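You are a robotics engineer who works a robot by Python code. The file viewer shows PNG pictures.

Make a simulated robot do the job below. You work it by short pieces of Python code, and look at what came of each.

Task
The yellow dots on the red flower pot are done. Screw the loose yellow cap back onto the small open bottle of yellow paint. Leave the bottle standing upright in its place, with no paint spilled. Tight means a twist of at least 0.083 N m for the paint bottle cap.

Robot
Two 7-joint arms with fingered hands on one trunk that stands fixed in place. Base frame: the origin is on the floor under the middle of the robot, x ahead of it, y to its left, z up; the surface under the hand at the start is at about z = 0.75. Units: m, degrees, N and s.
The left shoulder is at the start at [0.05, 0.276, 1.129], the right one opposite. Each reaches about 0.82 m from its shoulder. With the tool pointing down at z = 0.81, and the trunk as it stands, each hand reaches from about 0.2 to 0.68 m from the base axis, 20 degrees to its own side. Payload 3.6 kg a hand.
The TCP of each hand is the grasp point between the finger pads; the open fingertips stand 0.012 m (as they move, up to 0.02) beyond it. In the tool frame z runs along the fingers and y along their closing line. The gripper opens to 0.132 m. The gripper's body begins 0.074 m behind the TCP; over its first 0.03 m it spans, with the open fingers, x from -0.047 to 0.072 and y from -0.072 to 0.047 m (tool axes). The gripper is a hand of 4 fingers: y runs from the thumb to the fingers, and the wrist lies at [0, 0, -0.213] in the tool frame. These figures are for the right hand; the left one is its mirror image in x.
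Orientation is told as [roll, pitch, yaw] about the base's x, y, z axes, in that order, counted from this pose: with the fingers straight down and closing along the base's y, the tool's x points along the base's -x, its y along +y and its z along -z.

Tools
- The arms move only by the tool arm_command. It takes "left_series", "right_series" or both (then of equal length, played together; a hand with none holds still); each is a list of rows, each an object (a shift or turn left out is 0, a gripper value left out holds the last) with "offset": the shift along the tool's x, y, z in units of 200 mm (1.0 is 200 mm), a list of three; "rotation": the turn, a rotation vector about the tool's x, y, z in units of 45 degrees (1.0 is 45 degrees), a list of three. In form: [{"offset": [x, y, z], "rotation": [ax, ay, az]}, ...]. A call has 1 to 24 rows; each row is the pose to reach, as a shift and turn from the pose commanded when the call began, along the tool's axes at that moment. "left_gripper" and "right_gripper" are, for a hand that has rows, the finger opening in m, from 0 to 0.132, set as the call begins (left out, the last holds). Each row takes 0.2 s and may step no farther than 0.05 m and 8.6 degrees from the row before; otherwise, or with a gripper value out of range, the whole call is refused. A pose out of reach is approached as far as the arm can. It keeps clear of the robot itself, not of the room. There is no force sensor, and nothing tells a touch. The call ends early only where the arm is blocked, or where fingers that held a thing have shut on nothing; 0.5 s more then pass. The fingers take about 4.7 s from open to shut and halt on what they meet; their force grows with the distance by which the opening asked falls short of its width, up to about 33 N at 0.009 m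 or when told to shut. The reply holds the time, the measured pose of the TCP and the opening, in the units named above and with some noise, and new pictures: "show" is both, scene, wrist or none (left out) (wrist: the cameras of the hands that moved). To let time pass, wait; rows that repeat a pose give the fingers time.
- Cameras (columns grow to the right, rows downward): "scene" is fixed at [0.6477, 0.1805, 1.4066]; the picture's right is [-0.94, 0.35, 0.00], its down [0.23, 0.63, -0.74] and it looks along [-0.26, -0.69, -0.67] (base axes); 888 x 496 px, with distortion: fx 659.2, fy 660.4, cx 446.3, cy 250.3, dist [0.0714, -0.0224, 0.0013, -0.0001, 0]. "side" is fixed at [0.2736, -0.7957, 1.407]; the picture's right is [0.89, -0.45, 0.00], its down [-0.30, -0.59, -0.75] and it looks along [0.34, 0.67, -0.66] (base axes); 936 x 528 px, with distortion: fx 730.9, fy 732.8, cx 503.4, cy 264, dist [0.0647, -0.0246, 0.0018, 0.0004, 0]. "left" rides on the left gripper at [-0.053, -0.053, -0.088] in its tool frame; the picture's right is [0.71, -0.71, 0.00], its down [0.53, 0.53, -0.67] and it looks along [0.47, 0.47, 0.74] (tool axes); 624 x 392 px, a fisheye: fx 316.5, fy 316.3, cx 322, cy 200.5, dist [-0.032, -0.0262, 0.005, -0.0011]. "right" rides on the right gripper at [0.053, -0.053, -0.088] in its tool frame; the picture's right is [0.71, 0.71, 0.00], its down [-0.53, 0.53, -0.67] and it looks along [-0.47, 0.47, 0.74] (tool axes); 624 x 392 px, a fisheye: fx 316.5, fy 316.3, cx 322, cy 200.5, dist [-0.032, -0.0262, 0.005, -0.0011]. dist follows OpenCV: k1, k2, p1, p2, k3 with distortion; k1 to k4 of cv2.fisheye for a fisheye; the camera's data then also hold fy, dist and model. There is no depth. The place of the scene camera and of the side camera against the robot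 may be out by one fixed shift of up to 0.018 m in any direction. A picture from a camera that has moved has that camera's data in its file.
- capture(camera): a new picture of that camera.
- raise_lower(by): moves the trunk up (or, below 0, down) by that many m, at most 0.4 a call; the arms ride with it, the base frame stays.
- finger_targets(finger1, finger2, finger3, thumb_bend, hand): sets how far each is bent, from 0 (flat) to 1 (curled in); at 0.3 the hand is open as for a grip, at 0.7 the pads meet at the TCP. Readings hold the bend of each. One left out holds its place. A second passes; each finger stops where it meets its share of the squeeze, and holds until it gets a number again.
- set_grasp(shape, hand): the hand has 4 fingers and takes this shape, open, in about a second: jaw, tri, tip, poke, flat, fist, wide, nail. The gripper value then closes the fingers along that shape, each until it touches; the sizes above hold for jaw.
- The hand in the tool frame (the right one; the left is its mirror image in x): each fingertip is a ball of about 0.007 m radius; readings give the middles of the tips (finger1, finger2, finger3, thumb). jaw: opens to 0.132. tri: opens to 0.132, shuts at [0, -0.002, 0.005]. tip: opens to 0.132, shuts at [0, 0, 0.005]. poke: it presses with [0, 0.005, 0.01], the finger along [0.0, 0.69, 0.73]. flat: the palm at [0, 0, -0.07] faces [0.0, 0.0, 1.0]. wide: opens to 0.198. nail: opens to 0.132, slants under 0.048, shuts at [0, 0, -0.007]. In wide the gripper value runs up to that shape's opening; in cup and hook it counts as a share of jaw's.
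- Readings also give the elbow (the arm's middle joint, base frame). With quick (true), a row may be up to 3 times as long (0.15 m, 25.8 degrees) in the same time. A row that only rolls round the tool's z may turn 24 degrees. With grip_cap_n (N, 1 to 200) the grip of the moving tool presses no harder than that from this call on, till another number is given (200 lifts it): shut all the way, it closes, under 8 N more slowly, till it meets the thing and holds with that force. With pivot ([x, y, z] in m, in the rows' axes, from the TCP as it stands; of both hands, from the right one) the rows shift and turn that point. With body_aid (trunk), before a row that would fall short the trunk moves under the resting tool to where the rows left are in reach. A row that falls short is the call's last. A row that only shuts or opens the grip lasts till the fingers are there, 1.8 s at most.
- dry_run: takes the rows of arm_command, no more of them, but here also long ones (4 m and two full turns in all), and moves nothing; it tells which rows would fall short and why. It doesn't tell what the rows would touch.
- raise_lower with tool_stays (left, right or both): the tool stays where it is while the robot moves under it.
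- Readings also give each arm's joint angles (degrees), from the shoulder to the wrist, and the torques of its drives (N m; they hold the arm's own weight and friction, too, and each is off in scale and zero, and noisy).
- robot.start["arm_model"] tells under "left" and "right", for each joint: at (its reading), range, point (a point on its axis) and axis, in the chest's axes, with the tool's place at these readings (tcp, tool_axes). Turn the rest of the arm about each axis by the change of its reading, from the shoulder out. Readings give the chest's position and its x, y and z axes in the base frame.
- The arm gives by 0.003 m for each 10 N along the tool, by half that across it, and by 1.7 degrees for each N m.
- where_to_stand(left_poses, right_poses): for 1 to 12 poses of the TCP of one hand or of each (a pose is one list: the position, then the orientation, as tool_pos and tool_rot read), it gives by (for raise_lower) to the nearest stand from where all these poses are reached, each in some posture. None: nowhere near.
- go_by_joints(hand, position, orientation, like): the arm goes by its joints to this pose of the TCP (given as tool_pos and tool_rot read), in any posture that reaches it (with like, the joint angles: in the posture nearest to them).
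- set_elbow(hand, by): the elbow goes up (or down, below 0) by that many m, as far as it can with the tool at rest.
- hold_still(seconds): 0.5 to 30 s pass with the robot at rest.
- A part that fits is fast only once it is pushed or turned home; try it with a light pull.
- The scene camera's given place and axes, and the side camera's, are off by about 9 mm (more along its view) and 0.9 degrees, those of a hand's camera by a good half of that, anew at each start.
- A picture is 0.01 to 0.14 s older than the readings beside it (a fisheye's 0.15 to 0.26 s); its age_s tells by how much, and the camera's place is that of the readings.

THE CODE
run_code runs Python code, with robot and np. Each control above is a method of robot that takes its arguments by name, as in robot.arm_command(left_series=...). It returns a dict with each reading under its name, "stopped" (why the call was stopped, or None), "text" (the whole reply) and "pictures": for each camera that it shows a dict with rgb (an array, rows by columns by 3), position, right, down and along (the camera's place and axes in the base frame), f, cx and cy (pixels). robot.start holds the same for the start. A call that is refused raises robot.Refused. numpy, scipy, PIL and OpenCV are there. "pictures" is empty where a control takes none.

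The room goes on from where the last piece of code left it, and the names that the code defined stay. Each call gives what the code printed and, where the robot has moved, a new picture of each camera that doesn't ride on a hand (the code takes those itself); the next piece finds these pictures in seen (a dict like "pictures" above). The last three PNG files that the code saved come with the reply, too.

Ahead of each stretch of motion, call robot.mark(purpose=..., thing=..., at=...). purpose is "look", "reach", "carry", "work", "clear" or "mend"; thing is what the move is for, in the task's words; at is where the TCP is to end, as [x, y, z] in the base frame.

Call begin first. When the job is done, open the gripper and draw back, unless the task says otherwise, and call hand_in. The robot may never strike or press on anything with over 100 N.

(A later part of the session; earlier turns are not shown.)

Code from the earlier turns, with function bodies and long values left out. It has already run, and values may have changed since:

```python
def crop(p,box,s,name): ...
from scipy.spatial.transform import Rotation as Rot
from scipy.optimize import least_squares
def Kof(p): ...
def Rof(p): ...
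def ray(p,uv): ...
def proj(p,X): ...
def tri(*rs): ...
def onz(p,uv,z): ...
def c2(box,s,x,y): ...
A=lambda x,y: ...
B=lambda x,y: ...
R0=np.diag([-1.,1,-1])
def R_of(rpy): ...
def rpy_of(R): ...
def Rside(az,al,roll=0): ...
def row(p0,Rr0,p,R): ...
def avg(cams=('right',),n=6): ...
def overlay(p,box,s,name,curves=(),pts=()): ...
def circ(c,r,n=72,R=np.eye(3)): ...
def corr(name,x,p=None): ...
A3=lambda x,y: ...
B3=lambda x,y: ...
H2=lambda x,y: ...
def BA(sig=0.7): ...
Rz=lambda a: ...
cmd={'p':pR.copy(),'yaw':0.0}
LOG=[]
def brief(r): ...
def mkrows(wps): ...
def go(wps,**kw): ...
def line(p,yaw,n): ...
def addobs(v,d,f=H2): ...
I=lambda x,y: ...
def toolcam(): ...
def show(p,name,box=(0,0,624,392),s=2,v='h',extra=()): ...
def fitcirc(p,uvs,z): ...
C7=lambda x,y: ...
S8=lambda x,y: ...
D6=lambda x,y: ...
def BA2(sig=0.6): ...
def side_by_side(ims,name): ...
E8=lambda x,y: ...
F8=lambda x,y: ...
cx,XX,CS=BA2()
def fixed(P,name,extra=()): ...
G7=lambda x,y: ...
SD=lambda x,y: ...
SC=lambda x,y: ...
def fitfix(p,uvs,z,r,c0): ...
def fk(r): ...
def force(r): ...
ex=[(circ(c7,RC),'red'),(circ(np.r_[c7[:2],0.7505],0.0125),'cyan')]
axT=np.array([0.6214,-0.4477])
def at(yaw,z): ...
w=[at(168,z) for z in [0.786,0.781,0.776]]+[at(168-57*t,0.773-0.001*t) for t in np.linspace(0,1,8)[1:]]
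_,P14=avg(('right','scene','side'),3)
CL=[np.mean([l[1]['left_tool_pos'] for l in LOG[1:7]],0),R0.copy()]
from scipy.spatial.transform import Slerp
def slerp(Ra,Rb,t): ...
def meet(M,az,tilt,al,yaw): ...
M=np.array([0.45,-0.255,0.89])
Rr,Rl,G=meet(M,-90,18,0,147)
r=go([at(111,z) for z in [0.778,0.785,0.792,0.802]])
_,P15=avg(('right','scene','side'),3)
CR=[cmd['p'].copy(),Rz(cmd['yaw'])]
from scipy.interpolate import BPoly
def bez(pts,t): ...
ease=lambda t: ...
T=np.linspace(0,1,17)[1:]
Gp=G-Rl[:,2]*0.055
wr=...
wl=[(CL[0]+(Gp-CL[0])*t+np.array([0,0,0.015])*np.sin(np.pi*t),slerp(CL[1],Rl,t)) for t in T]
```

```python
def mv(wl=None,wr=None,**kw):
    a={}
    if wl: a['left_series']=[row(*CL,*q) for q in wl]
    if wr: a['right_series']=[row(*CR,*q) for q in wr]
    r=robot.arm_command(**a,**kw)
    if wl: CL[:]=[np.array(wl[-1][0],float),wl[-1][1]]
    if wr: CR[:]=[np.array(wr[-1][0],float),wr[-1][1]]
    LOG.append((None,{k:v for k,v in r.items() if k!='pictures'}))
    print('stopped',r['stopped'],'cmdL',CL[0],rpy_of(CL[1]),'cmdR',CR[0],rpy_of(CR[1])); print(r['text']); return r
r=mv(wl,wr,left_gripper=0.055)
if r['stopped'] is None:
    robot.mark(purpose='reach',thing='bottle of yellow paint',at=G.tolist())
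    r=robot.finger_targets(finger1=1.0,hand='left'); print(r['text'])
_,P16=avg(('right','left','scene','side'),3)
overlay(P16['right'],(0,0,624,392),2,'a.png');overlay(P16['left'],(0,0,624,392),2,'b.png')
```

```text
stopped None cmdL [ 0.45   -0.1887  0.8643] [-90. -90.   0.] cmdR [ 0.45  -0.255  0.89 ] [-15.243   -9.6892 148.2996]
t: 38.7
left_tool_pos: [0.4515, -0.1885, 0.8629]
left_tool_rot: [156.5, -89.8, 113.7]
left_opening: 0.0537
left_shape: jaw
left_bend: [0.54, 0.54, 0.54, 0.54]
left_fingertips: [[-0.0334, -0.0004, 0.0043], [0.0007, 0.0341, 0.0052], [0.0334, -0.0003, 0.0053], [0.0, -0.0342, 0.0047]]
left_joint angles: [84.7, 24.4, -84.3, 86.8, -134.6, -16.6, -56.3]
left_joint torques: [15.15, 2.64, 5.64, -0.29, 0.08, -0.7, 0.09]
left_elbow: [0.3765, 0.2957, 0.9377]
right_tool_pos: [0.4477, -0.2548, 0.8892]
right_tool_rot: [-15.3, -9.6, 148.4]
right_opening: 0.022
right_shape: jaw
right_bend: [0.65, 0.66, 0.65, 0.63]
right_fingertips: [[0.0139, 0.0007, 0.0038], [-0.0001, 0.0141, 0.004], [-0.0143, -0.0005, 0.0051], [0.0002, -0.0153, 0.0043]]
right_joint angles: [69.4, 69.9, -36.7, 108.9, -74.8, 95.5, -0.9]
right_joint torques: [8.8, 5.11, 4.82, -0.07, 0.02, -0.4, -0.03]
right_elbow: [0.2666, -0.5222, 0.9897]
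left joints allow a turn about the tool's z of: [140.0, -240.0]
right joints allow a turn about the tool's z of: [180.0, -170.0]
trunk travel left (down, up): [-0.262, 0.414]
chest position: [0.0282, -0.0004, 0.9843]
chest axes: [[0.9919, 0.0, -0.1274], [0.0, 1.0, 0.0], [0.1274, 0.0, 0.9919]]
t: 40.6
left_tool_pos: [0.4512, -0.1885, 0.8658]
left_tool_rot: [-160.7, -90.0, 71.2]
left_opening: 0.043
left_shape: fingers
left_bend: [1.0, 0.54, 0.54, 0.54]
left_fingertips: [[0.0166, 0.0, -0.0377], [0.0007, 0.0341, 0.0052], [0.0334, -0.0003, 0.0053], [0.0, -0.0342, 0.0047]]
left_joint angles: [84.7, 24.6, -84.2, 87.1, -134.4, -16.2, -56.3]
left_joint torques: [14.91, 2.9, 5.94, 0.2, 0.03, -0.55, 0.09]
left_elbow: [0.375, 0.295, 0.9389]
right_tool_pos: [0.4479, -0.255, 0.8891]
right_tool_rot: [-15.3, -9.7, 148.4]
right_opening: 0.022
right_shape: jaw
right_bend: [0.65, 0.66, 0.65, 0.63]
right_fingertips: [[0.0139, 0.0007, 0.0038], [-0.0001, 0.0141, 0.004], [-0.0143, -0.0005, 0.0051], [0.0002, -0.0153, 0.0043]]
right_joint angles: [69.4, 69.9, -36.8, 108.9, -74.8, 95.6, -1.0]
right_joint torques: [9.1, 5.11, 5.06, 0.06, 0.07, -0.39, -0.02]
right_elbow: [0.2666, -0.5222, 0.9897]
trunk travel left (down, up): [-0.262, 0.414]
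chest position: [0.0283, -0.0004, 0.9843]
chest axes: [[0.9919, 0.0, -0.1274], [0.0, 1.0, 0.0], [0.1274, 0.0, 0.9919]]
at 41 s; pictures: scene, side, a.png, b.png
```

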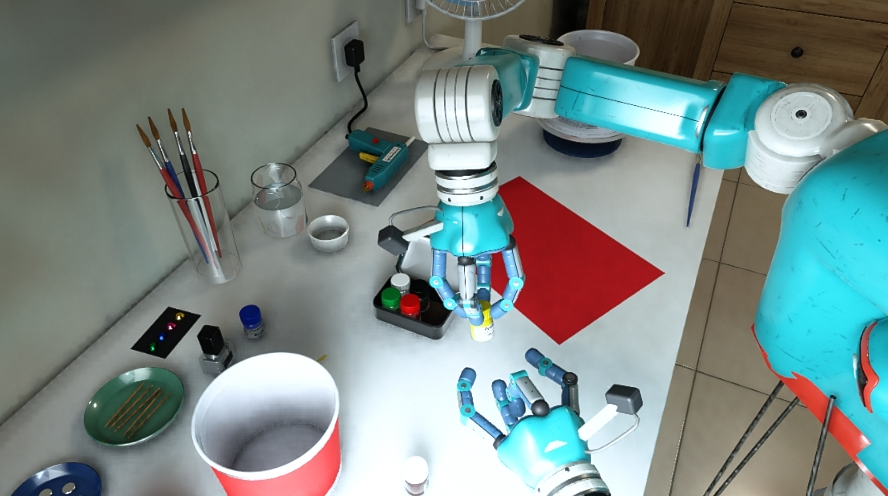

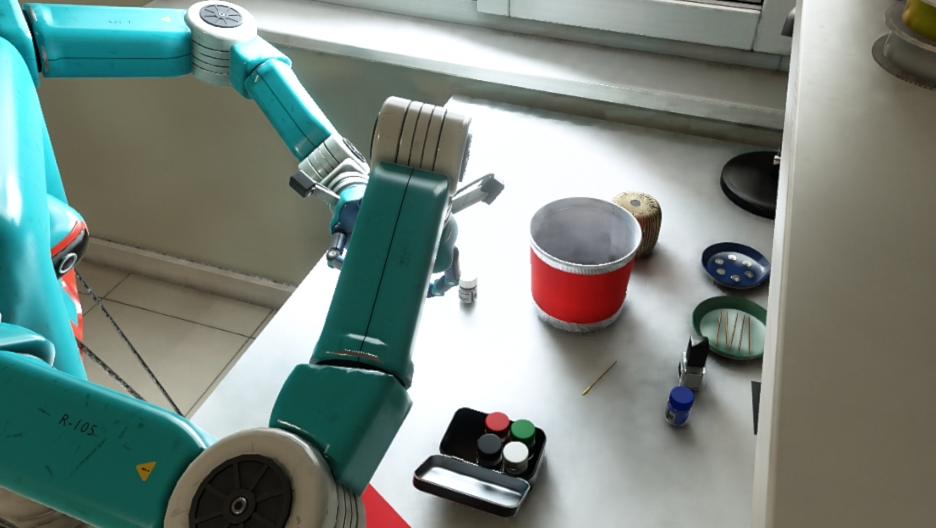

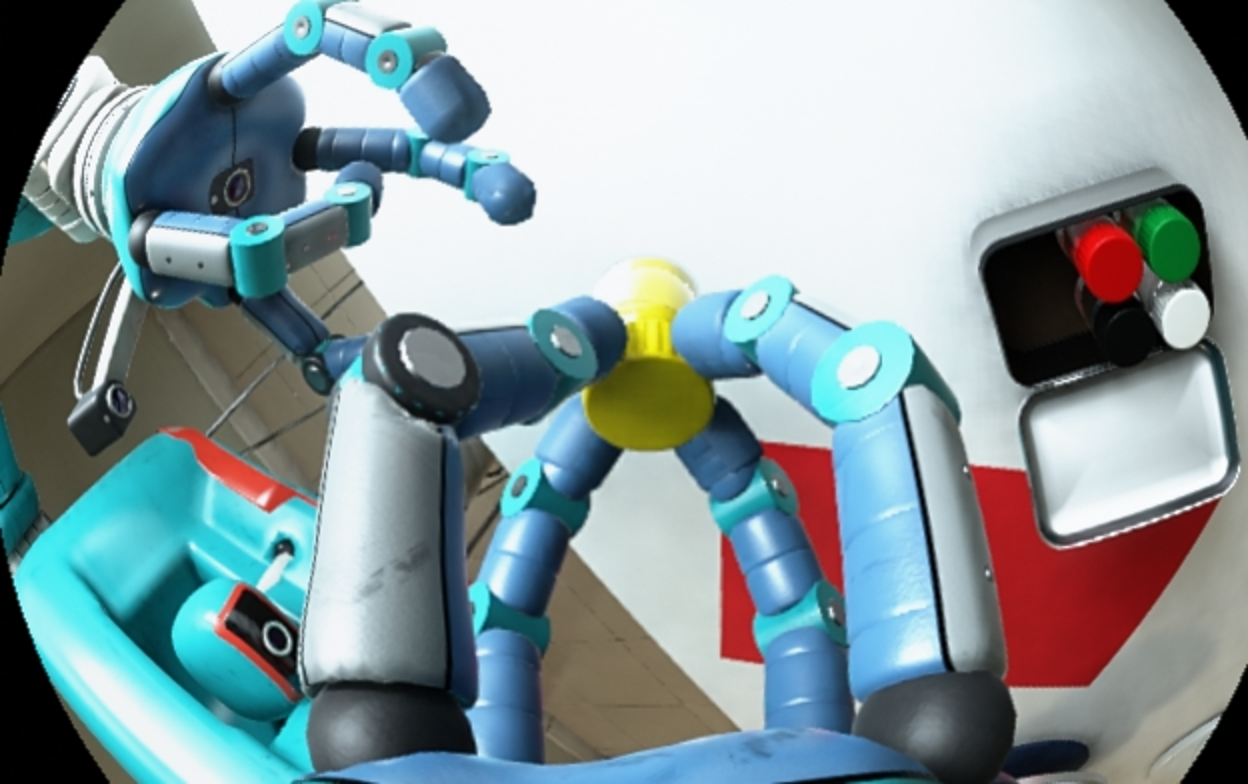

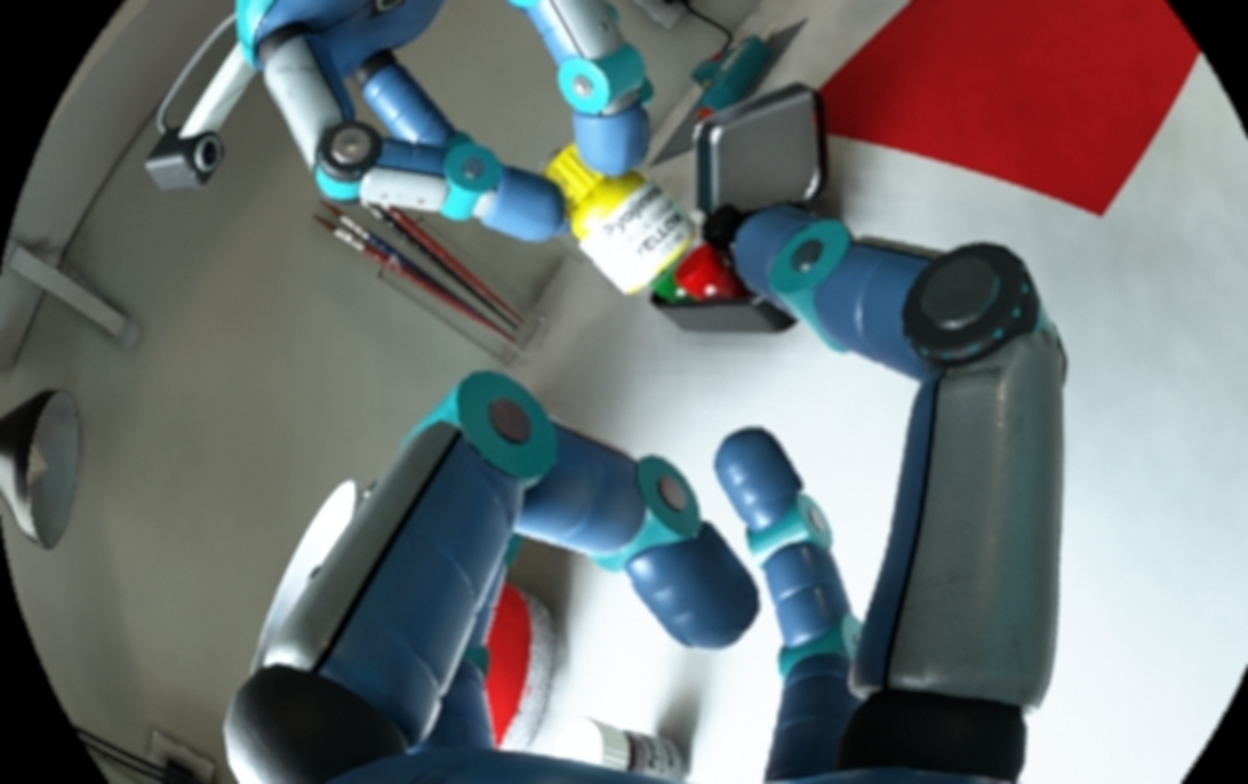

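```python
def poses(r): return np.array(r['left_tool_pos']),R_of(r['left_tool_rot']),np.array(r['right_tool_pos']),R_of(r['right_tool_rot'])
def both(P,r):
    pl,Rl_,pr,Rr_=poses(r)
    tl=pl+np.array(r['left_fingertips'])@Rl_.T; tr=pr+np.array(r['right_fingertips'])@Rr_.T
    cv=[(circ(pr+Rr_[:,2]*0.0365,0.0125,R=Rr_),'cyan'),(circ(pr-Rr_[:,2]*0.001,0.0123,R=Rr_),'red')]
    overlay(corr('scene',cx,P['scene']),(420,270,590,430),6,'a.png',curves=cv,pts=[(tl,'red'),(tr,'red')])
    return cv,tl,tr
cv,tl,tr=both(P16,r)
overlay(corr('h',cx,P16['right']),(150,10,390,240),5,'b.png',curves=cv,pts=[(tl,'red')])
overlay(P16['left'],(230,40,430,330),4,'c.png',curves=cv,pts=[(tl,'red'),(tr,'red')])
```

```text
at 41 s; pictures: a.png, b.png, c.png
```

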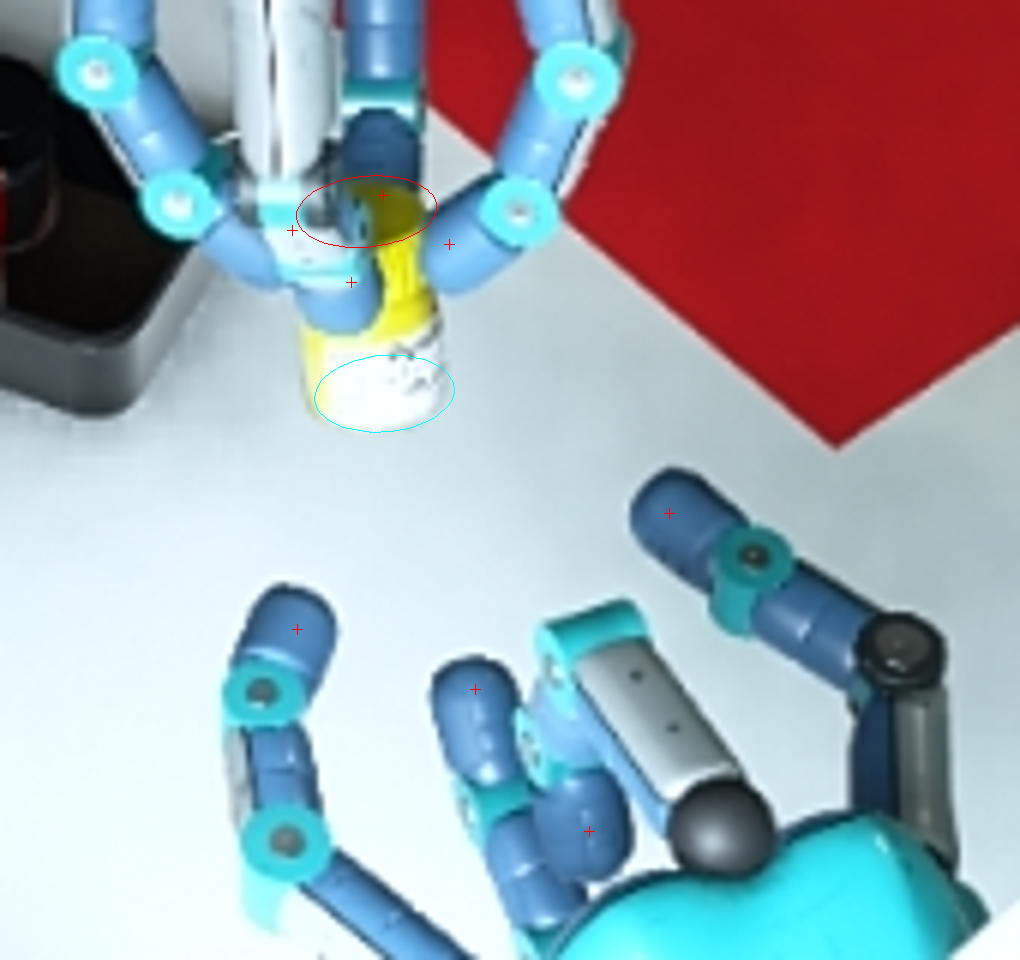

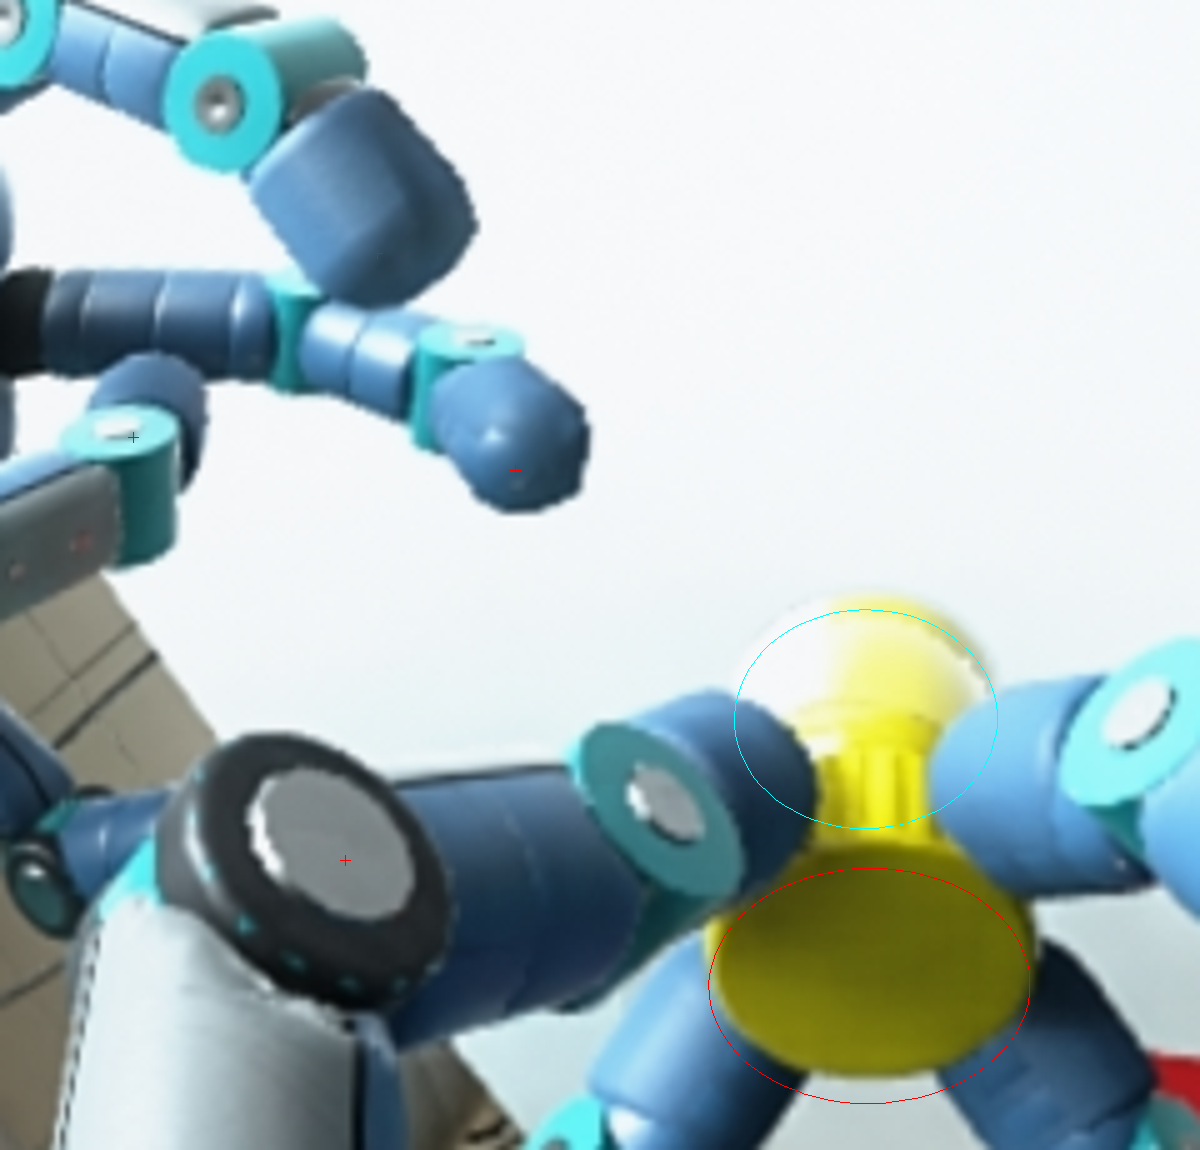

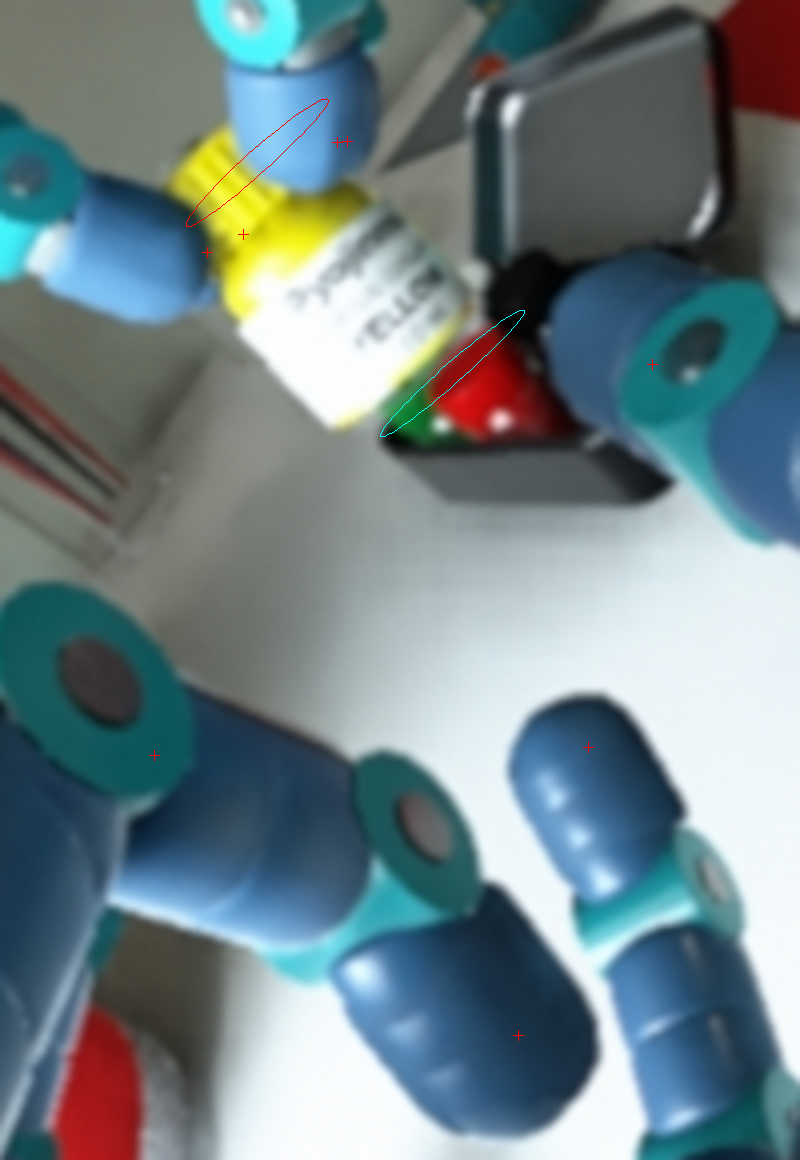

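```python
Rn=np.array([[.7071,-.7071,0],[.5265,.5265,-.6676],[.472,.472,.7445]])
lt=dict(P16['left']); lt.update(position=np.array([-0.0533,-0.0533,-0.0878]),right=Rn[0],down=Rn[1],along=Rn[2])
L4=lambda x,y:c2((230,40),4,x,y)
kp=[([-0.073,0,0.005],H2(306,116)),([0,0.073,0.005],H2(429,536)),([0.073,0,0.005],H2(843,535)),([0,-0.073,0.005],H2(957,108)),
([0.0166,0,-0.0377],L4(500,1040)),([0.034,0,0.005],L4(582,765)),([0,-0.034,0.005],L4(630,335))]
def lcam(x,p=lt): return corr('h',np.r_[np.zeros(12),x,np.zeros(3)],p)
pl,Rl_,pr,Rr_=poses(r); pl=np.array([0.451,-0.1885,0.8643])
far=[(Rl.T@(XX['paper1']-pl),H2(1102,217)),(Rl.T@(XX['red']-pl),H2(697,266))]
s=least_squares(lambda x:np.concatenate([x/np.array([.003,.003,.005,.006,.006,.006])]+[(proj(lcam(x),P_)[0]-uv)/2 for P_,uv in kp+far]),np.zeros(6),x_scale=.01)
lx=s.x;print(lx,s.fun)
LC=lcam(lx)
def lshow(P,pl,pr,Rr_,name,box=(230,40,430,330),s=4):
    p=dict(LC);p['rgb']=P['left']['rgb']
    f=lambda X:(X-pl)@Rl
    overlay(p,box,s,name,curves=[(f(circ(pr+Rr_[:,2]*0.0372,0.0125,R=Rr_)),'cyan'),(f(circ(pr+Rr_[:,2]*0.0185,0.0128,R=Rr_)),'cyan'),(f(circ(pr-Rr_[:,2]*0.0005,0.0123,R=Rr_)),'red')],pts=[(np.array(r['left_fingertips']),'red')])
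lshow(P16,pl,np.array([0.449,-0.255,0.8895]),Rr,'c.png')
print(P16['left']['position']-(pl+Rl@lt['position']), P16['right']['position']-(pr+Rr@np.array([0.0533,-0.0533,-0.0878])))
```

```text
[ 0.0025  0.0019  0.0045  0.0101 -0.0019  0.0017] [ 0.8279  0.6253  0.8933  1.6812 -0.3173  0.2772 -0.2364  0.3708  0.1971 -1.3728  0.152  -1.0441  0.646   0.7459 -0.4706  1.2922 -0.5021 -1.4865  0.7843
  0.7287 -0.1007 -0.4366 -0.7794 -0.5521]
[-0.0006  0.0008  0.0017] [0.0028 0.0004 0.0009]
at 41 s; pictures: c.png
```

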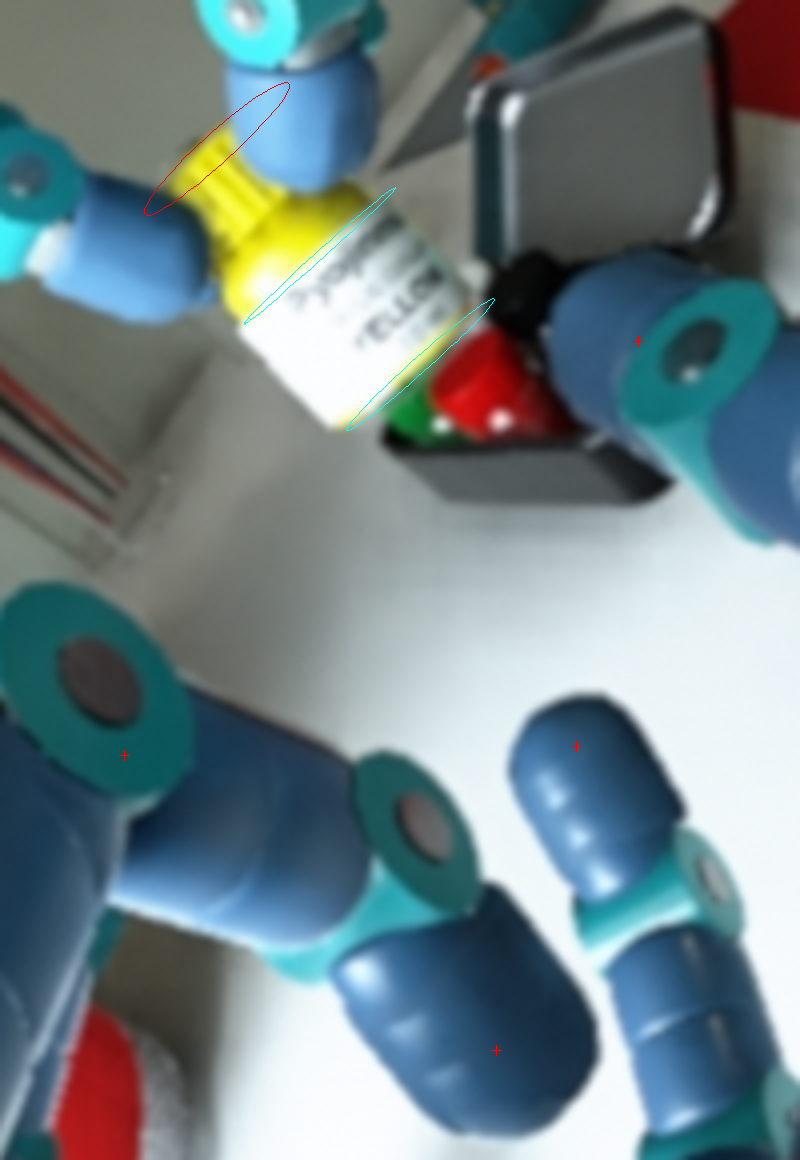

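```python
G2=G+[-0.0012,0.0005,0]
p0=CL[0].copy()
r=mv([(p0+(G2-p0)*t,Rl) for t in [0.2,0.5,0.75,0.92,1.0]],grip_cap_n=15)
_,P17=avg(('right','left','scene'),3)
cv,tl,tr=both(P17,r)
overlay(P17['right'],(215,60,415,260),5,'b.png')
lshow(P17,np.array(r['left_tool_pos']),np.array([0.449,-0.255,0.8895]),Rr,'c.png',box=(200,60,440,300))
```

```text
stopped None cmdL [ 0.4488 -0.2432  0.8643] [-90. -90.   0.] cmdR [ 0.45  -0.255  0.89 ] [-15.243   -9.6892 148.2996]
t: 41.9
left_tool_pos: [0.4496, -0.2429, 0.8666]
left_tool_rot: [-163.7, -89.8, 74.0]
left_opening: 0.043
left_shape: fingers
left_bend: [1.0, 0.54, 0.54, 0.54]
left_fingertips: [[0.0166, 0.0, -0.0377], [0.0007, 0.0341, 0.0052], [0.0334, -0.0003, 0.0053], [0.0, -0.0342, 0.0047]]
left_joint angles: [87.2, 14.9, -84.1, 77.4, -133.5, -15.8, -55.7]
left_joint torques: [14.15, 2.68, 6.01, 0.25, 0.04, -0.5, -0.01]
left_elbow: [0.3753, 0.2421, 0.9365]
right_tool_pos: [0.448, -0.2551, 0.889]
right_tool_rot: [-15.3, -9.7, 148.4]
right_opening: 0.022
right_shape: jaw
right_bend: [0.65, 0.66, 0.65, 0.63]
right_fingertips: [[0.0139, 0.0007, 0.0038], [-0.0001, 0.0141, 0.004], [-0.0143, -0.0005, 0.0051], [0.0002, -0.0153, 0.0043]]
right_joint angles: [69.4, 69.9, -36.8, 108.9, -74.8, 95.6, -1.0]
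right_joint torques: [9.03, 5.01, 4.94, -0.08, 0.08, -0.41, -0.01]
right_elbow: [0.2666, -0.5222, 0.9897]
left joints allow a turn about the tool's z of: [140.0, -240.0]
trunk travel left (down, up): [-0.262, 0.414]
chest position: [0.0283, -0.0005, 0.9843]
chest axes: [[0.9918, 0.0, -0.1275], [0.0, 1.0, 0.0001], [0.1275, -0.0001, 0.9918]]
at 42 s; pictures: scene, side, a.png, b.png, c.png
```

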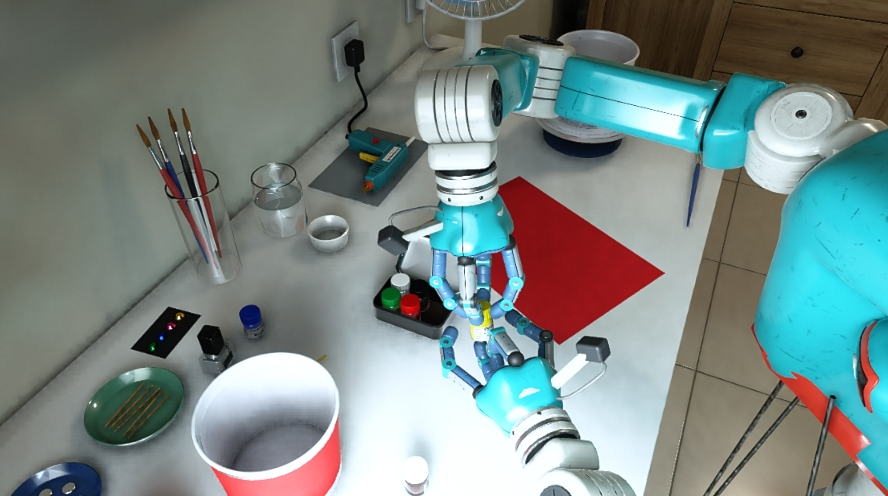

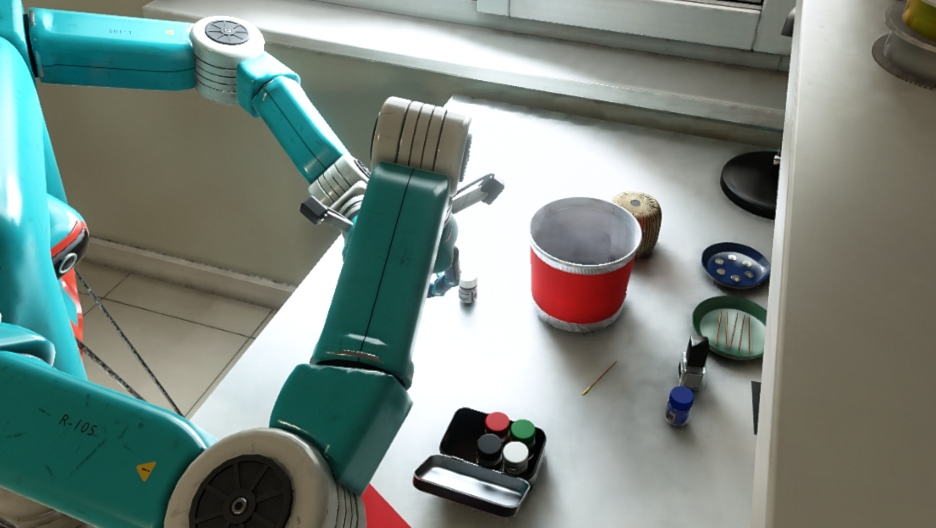

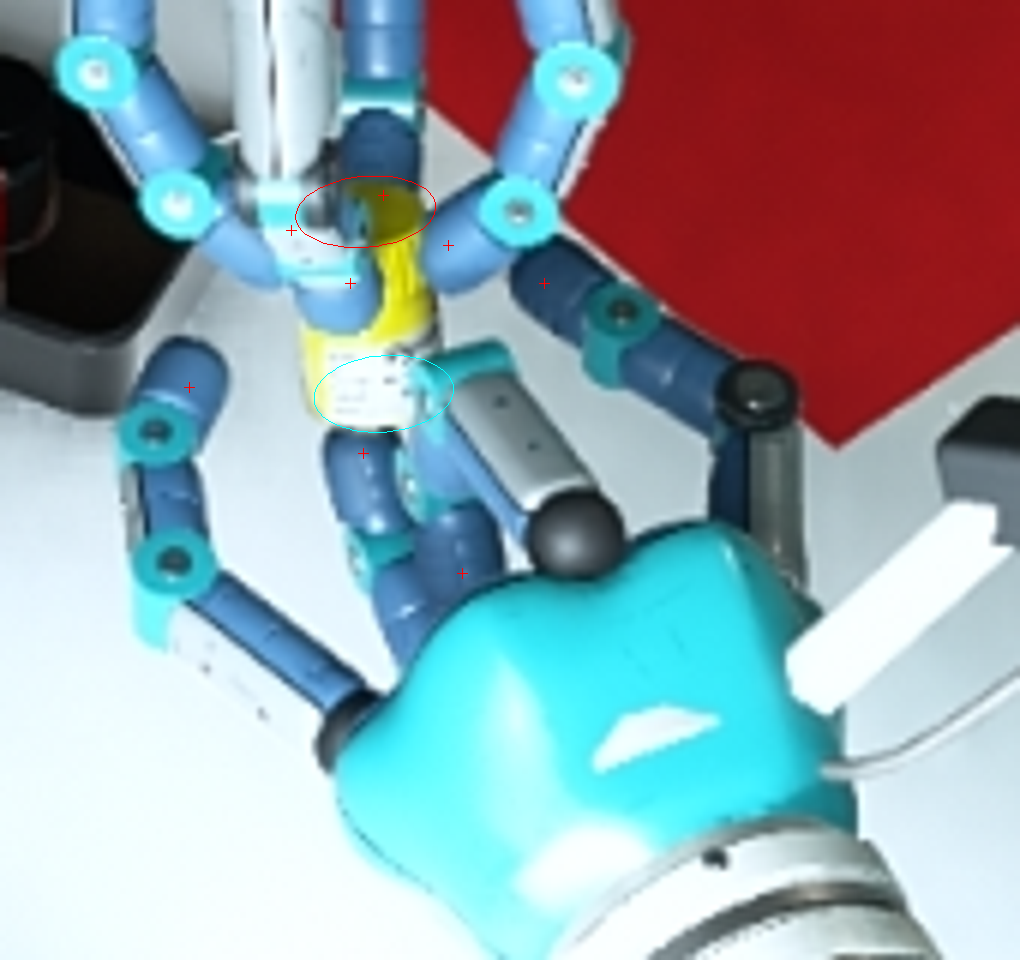

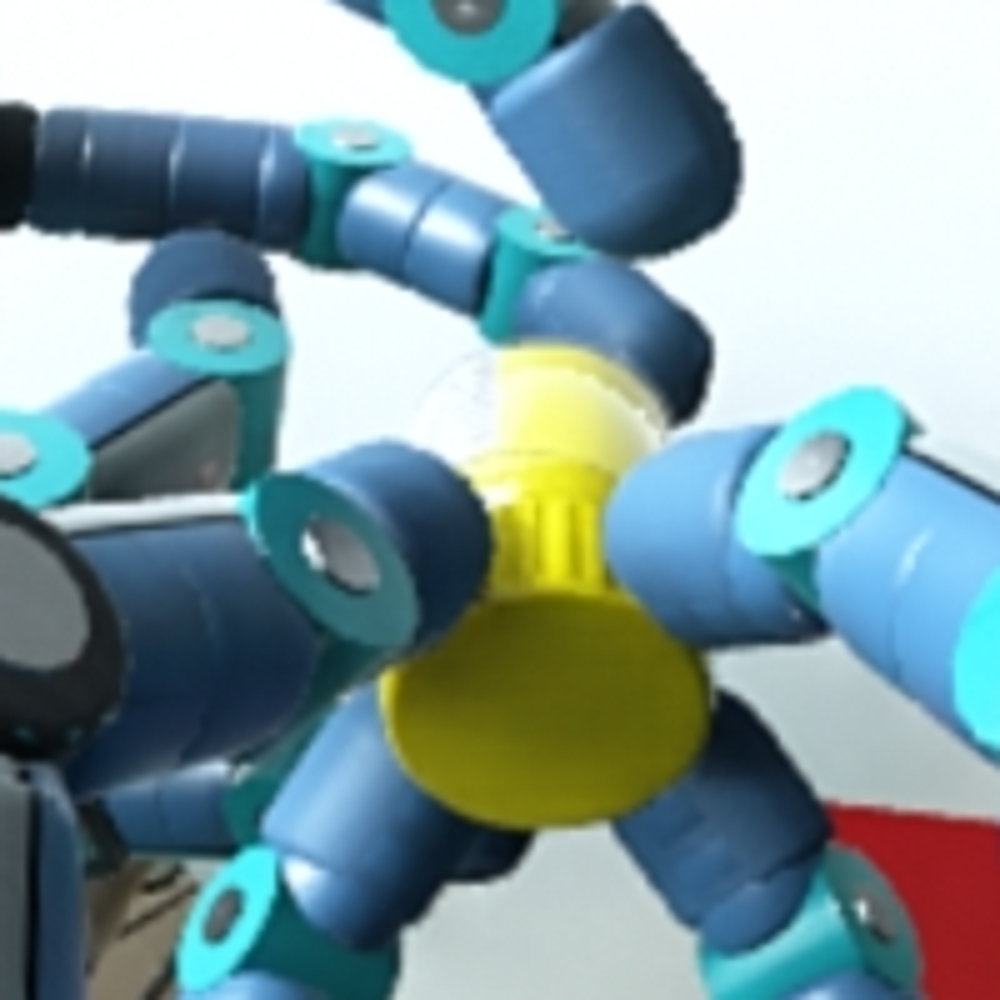

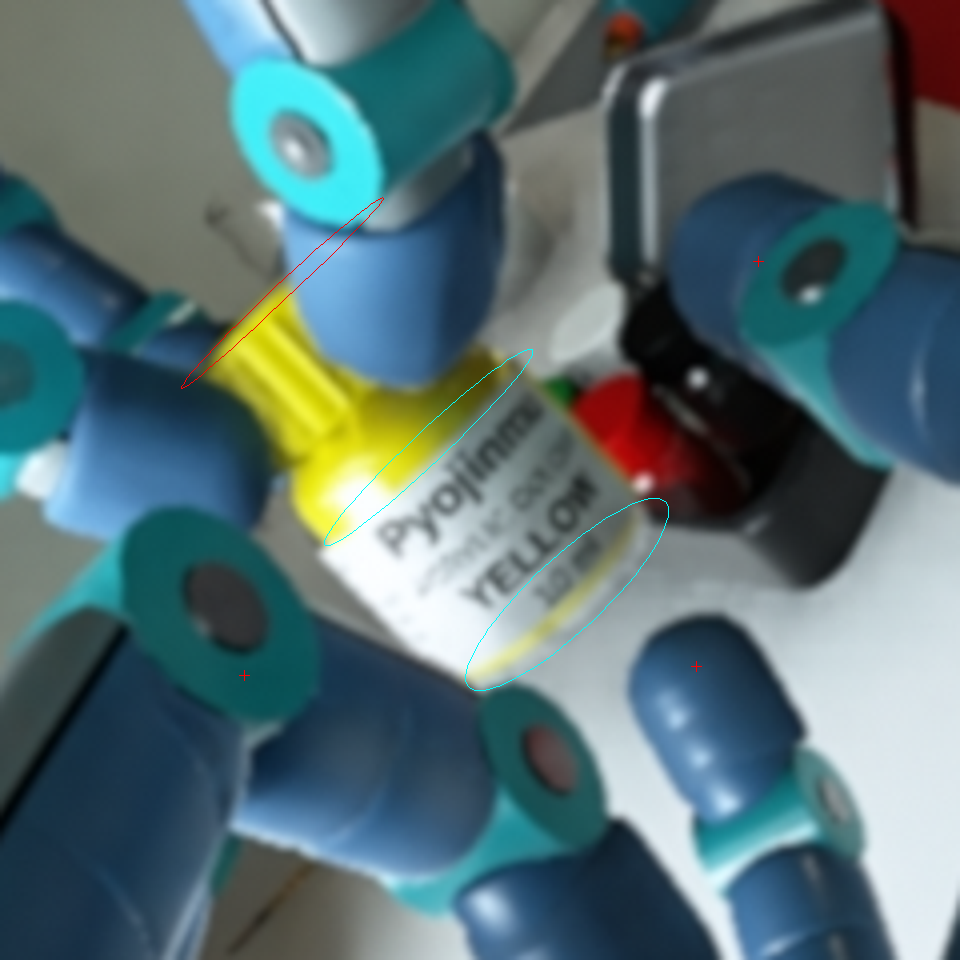

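```python
r=mv([(G2+[-0.0003,0.0003,-0.0037],Rl)])
r=robot.finger_targets(finger2=0.72,thumb_bend=0.72,hand='left'); print(r['text'])
_,P18=avg(('right','left','scene'),3)
cv,tl,tr=both(P18,r)
overlay(P18['right'],(215,60,415,260),5,'b.png')
overlay(P18['left'],(200,60,440,300),4,'c.png')
```

```text
stopped None cmdL [ 0.4485 -0.2429  0.8606] [-90. -90.   0.] cmdR [ 0.45  -0.255  0.89 ] [-15.243   -9.6892 148.2996]
t: 42.6
left_tool_pos: [0.4486, -0.2423, 0.8631]
left_tool_rot: [-175.2, -89.9, 85.4]
left_opening: 0.043
left_shape: fingers
left_bend: [1.0, 0.54, 0.54, 0.54]
left_fingertips: [[0.0166, 0.0, -0.0377], [0.0007, 0.0341, 0.0052], [0.0334, -0.0003, 0.0053], [0.0, -0.0342, 0.0047]]
left_joint angles: [86.8, 14.8, -84.2, 77.2, -133.6, -16.0, -56.0]
left_joint torques: [14.16, 1.82, 5.83, -0.05, -0.02, -0.55, 0.0]
left_elbow: [0.3716, 0.2397, 0.9346]
right_tool_pos: [0.4479, -0.255, 0.889]
right_tool_rot: [-15.3, -9.7, 148.4]
right_opening: 0.022
right_shape: jaw
right_bend: [0.65, 0.66, 0.65, 0.63]
right_fingertips: [[0.0139, 0.0007, 0.0038], [-0.0001, 0.0141, 0.004], [-0.0143, -0.0005, 0.0051], [0.0002, -0.0153, 0.0043]]
right_joint angles: [69.4, 69.9, -36.8, 108.9, -74.8, 95.6, -1.0]
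right_joint torques: [9.08, 5.07, 5.04, 0.03, 0.08, -0.39, -0.02]
right_elbow: [0.2666, -0.5222, 0.9897]
left joints allow a turn about the tool's z of: [140.0, -240.0]
trunk travel left (down, up): [-0.262, 0.414]
chest position: [0.0283, -0.0004, 0.9843]
chest axes: [[0.9918, 0.0, -0.1274], [0.0, 1.0, 0.0], [0.1274, 0.0, 0.9918]]
t: 43.9
left_tool_pos: [0.447, -0.2453, 0.863]
left_tool_rot: [-171.7, -89.8, 81.8]
left_opening: 0.0339
left_shape: fingers
left_bend: [1.0, 0.6, 0.54, 0.69]
left_fingertips: [[0.0166, 0.0, -0.0377], [-0.0001, 0.0221, 0.008], [0.0334, -0.0003, 0.0053], [0.0, -0.0096, 0.0064]]
left_joint angles: [86.7, 14.5, -84.1, 77.3, -133.7, -15.9, -56.1]
left_joint torques: [14.57, 4.72, 5.74, -2.27, 0.17, -0.26, 0.11]
left_elbow: [0.3739, 0.2388, 0.9331]
right_tool_pos: [0.4514, -0.2546, 0.8907]
right_tool_rot: [-15.5, -9.6, 148.4]
right_opening: 0.022
right_shape: jaw
right_bend: [0.65, 0.66, 0.65, 0.63]
right_fingertips: [[0.0139, 0.0007, 0.0038], [-0.0001, 0.0141, 0.004], [-0.0143, -0.0005, 0.0051], [0.0005, -0.0167, 0.0042]]
right_joint angles: [69.5, 69.9, -36.7, 108.8, -75.0, 95.4, -1.0]
right_joint torques: [8.84, 4.75, 4.46, 0.98, 0.63, 0.24, -0.01]
right_elbow: [0.2666, -0.5222, 0.9897]
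trunk travel left (down, up): [-0.262, 0.414]
chest position: [0.0283, -0.0004, 0.9843]
chest axes: [[0.9918, 0.0, -0.1274], [0.0, 1.0, 0.0], [0.1274, 0.0, 0.9918]]
at 44 s; pictures: scene, side, a.png, b.png, c.png
```

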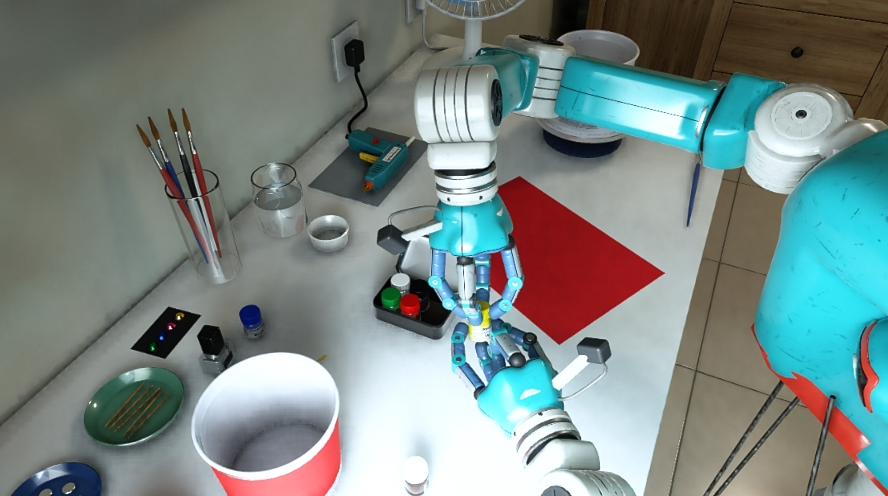

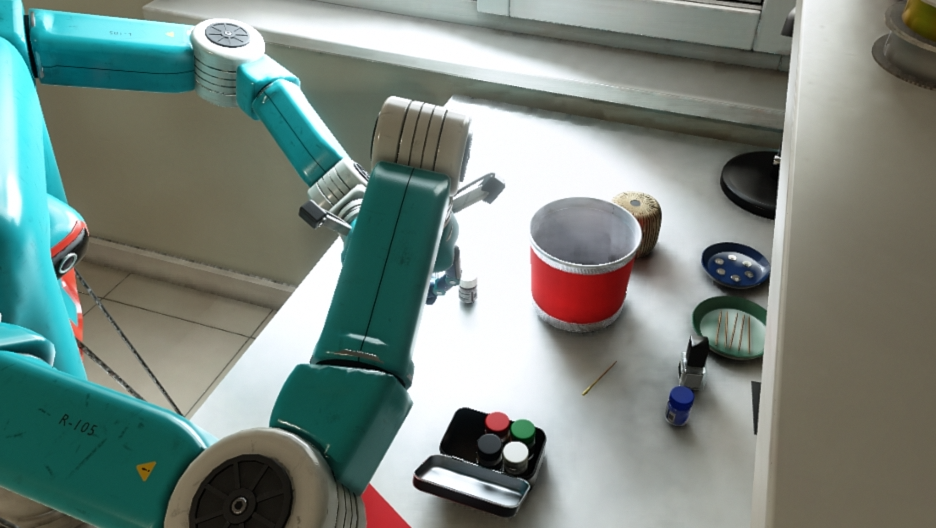

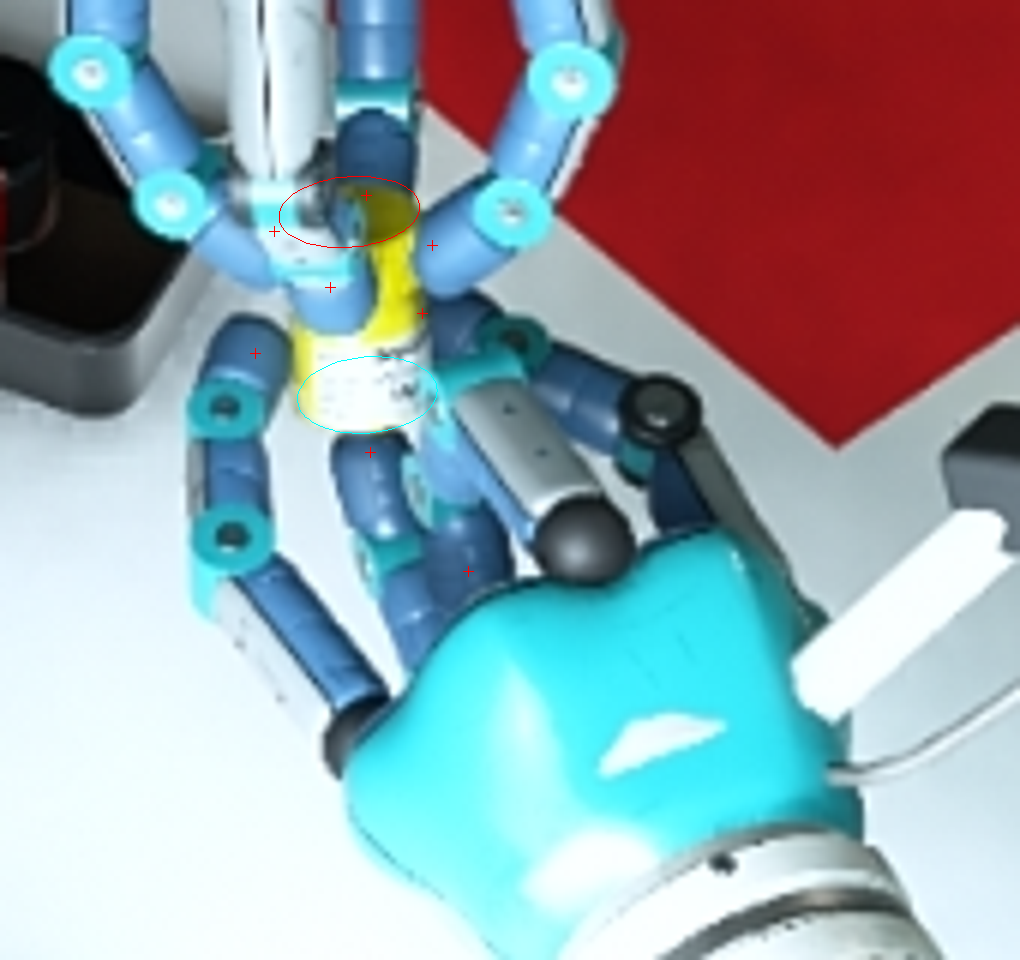

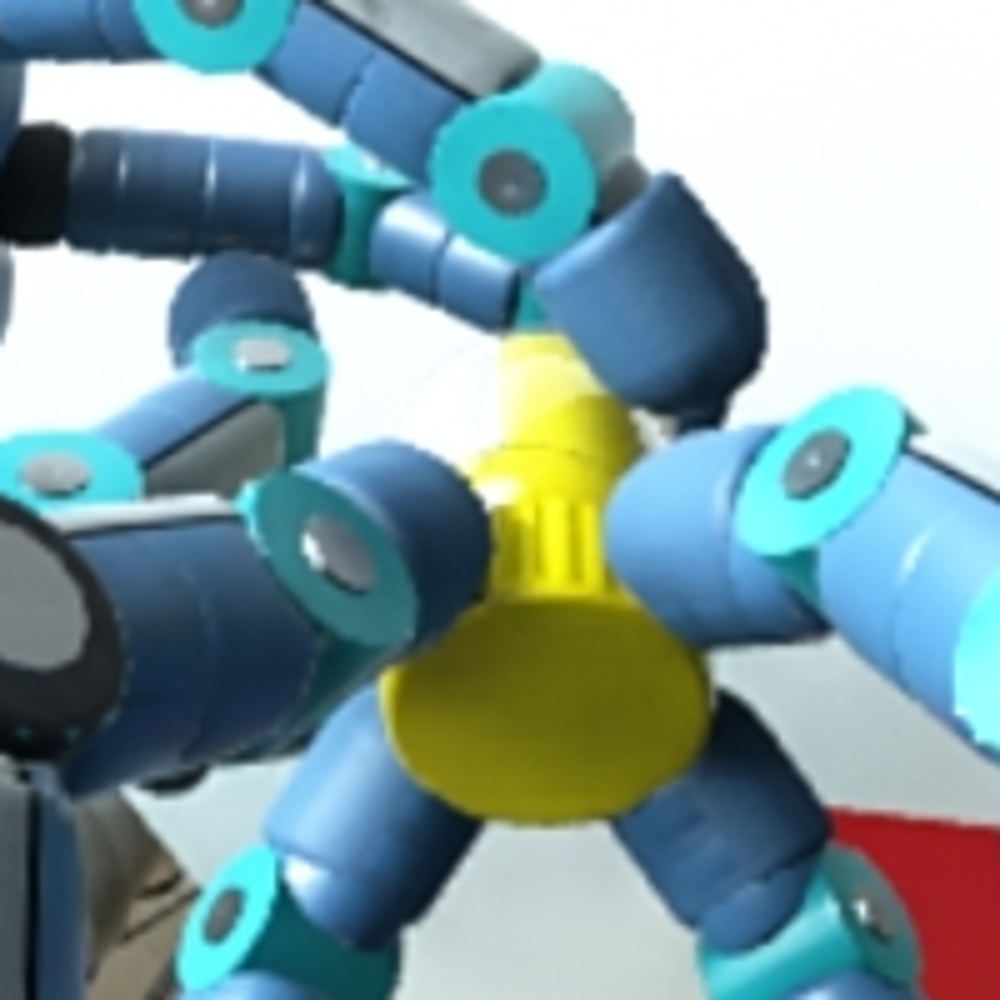

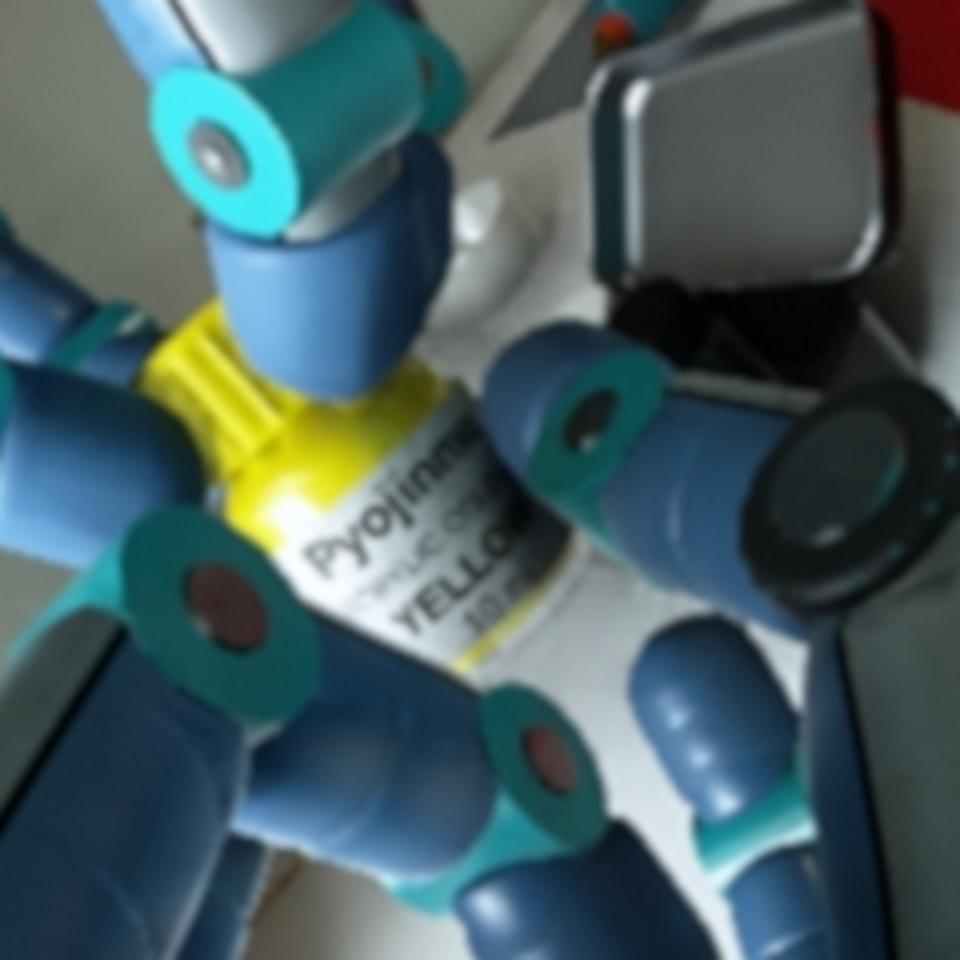

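```python
robot.mark(purpose='work',thing='yellow cap',at=M.tolist())
def tw(a): return (M,Rr@Rot.from_euler('z',a,degrees=True).as_matrix())
r=mv(None,[tw(a) for a in [4,8,12,16]])
_,P19=avg(('right','left','scene'),3)
def pics(P):
    overlay(P['scene'],(420,270,590,430),6,'a.png');overlay(P['right'],(265,100,395,240),7,'b.png');overlay(P['left'],(200,60,440,300),4,'c.png')
pics(P19)
```

```text
stopped None cmdL [ 0.4485 -0.2429  0.8606] [-90. -90.   0.] cmdR [ 0.45  -0.255  0.89 ] [-12.0334 -13.4866 132.428 ]
t: 45.4
left_tool_pos: [0.4428, -0.2466, 0.8623]
left_tool_rot: [-158.8, -89.7, 68.4]
left_opening: 0.0307
left_shape: fingers
left_bend: [1.0, 0.57, 0.54, 0.72]
left_fingertips: [[0.0166, 0.0, -0.0377], [0.0001, 0.0249, 0.0102], [0.0334, -0.0003, 0.0053], [0.0, -0.0035, 0.0042]]
left_joint angles: [86.9, 14.4, -84.4, 77.3, -133.7, -16.3, -55.9]
left_joint torques: [14.48, 7.1, 6.26, -4.52, 0.4, 0.41, 0.09]
left_elbow: [0.3718, 0.2399, 0.9335]
right_tool_pos: [0.453, -0.2545, 0.8921]
right_tool_rot: [-12.7, -13.4, 132.4]
right_opening: 0.022
right_shape: jaw
right_bend: [0.65, 0.66, 0.65, 0.63]
right_fingertips: [[0.0139, 0.0007, 0.0038], [-0.0001, 0.0141, 0.004], [-0.0143, -0.0005, 0.0051], [0.0005, -0.0167, 0.0042]]
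right_joint angles: [70.2, 70.5, -37.9, 108.6, -74.7, 94.4, 14.7]
right_joint torques: [8.63, 4.81, 3.92, 1.51, 1.63, 0.84, 0.05]
right_elbow: [0.2648, -0.5222, 0.9949]
right joints allow a turn about the tool's z of: [160.0, -190.0]
trunk travel left (down, up): [-0.262, 0.414]
chest position: [0.0283, -0.0004, 0.9843]
chest axes: [[0.9918, 0.0, -0.1275], [0.0, 1.0, 0.0], [0.1275, 0.0, 0.9918]]
at 45 s; pictures: scene, side, a.png, b.png, c.png
```

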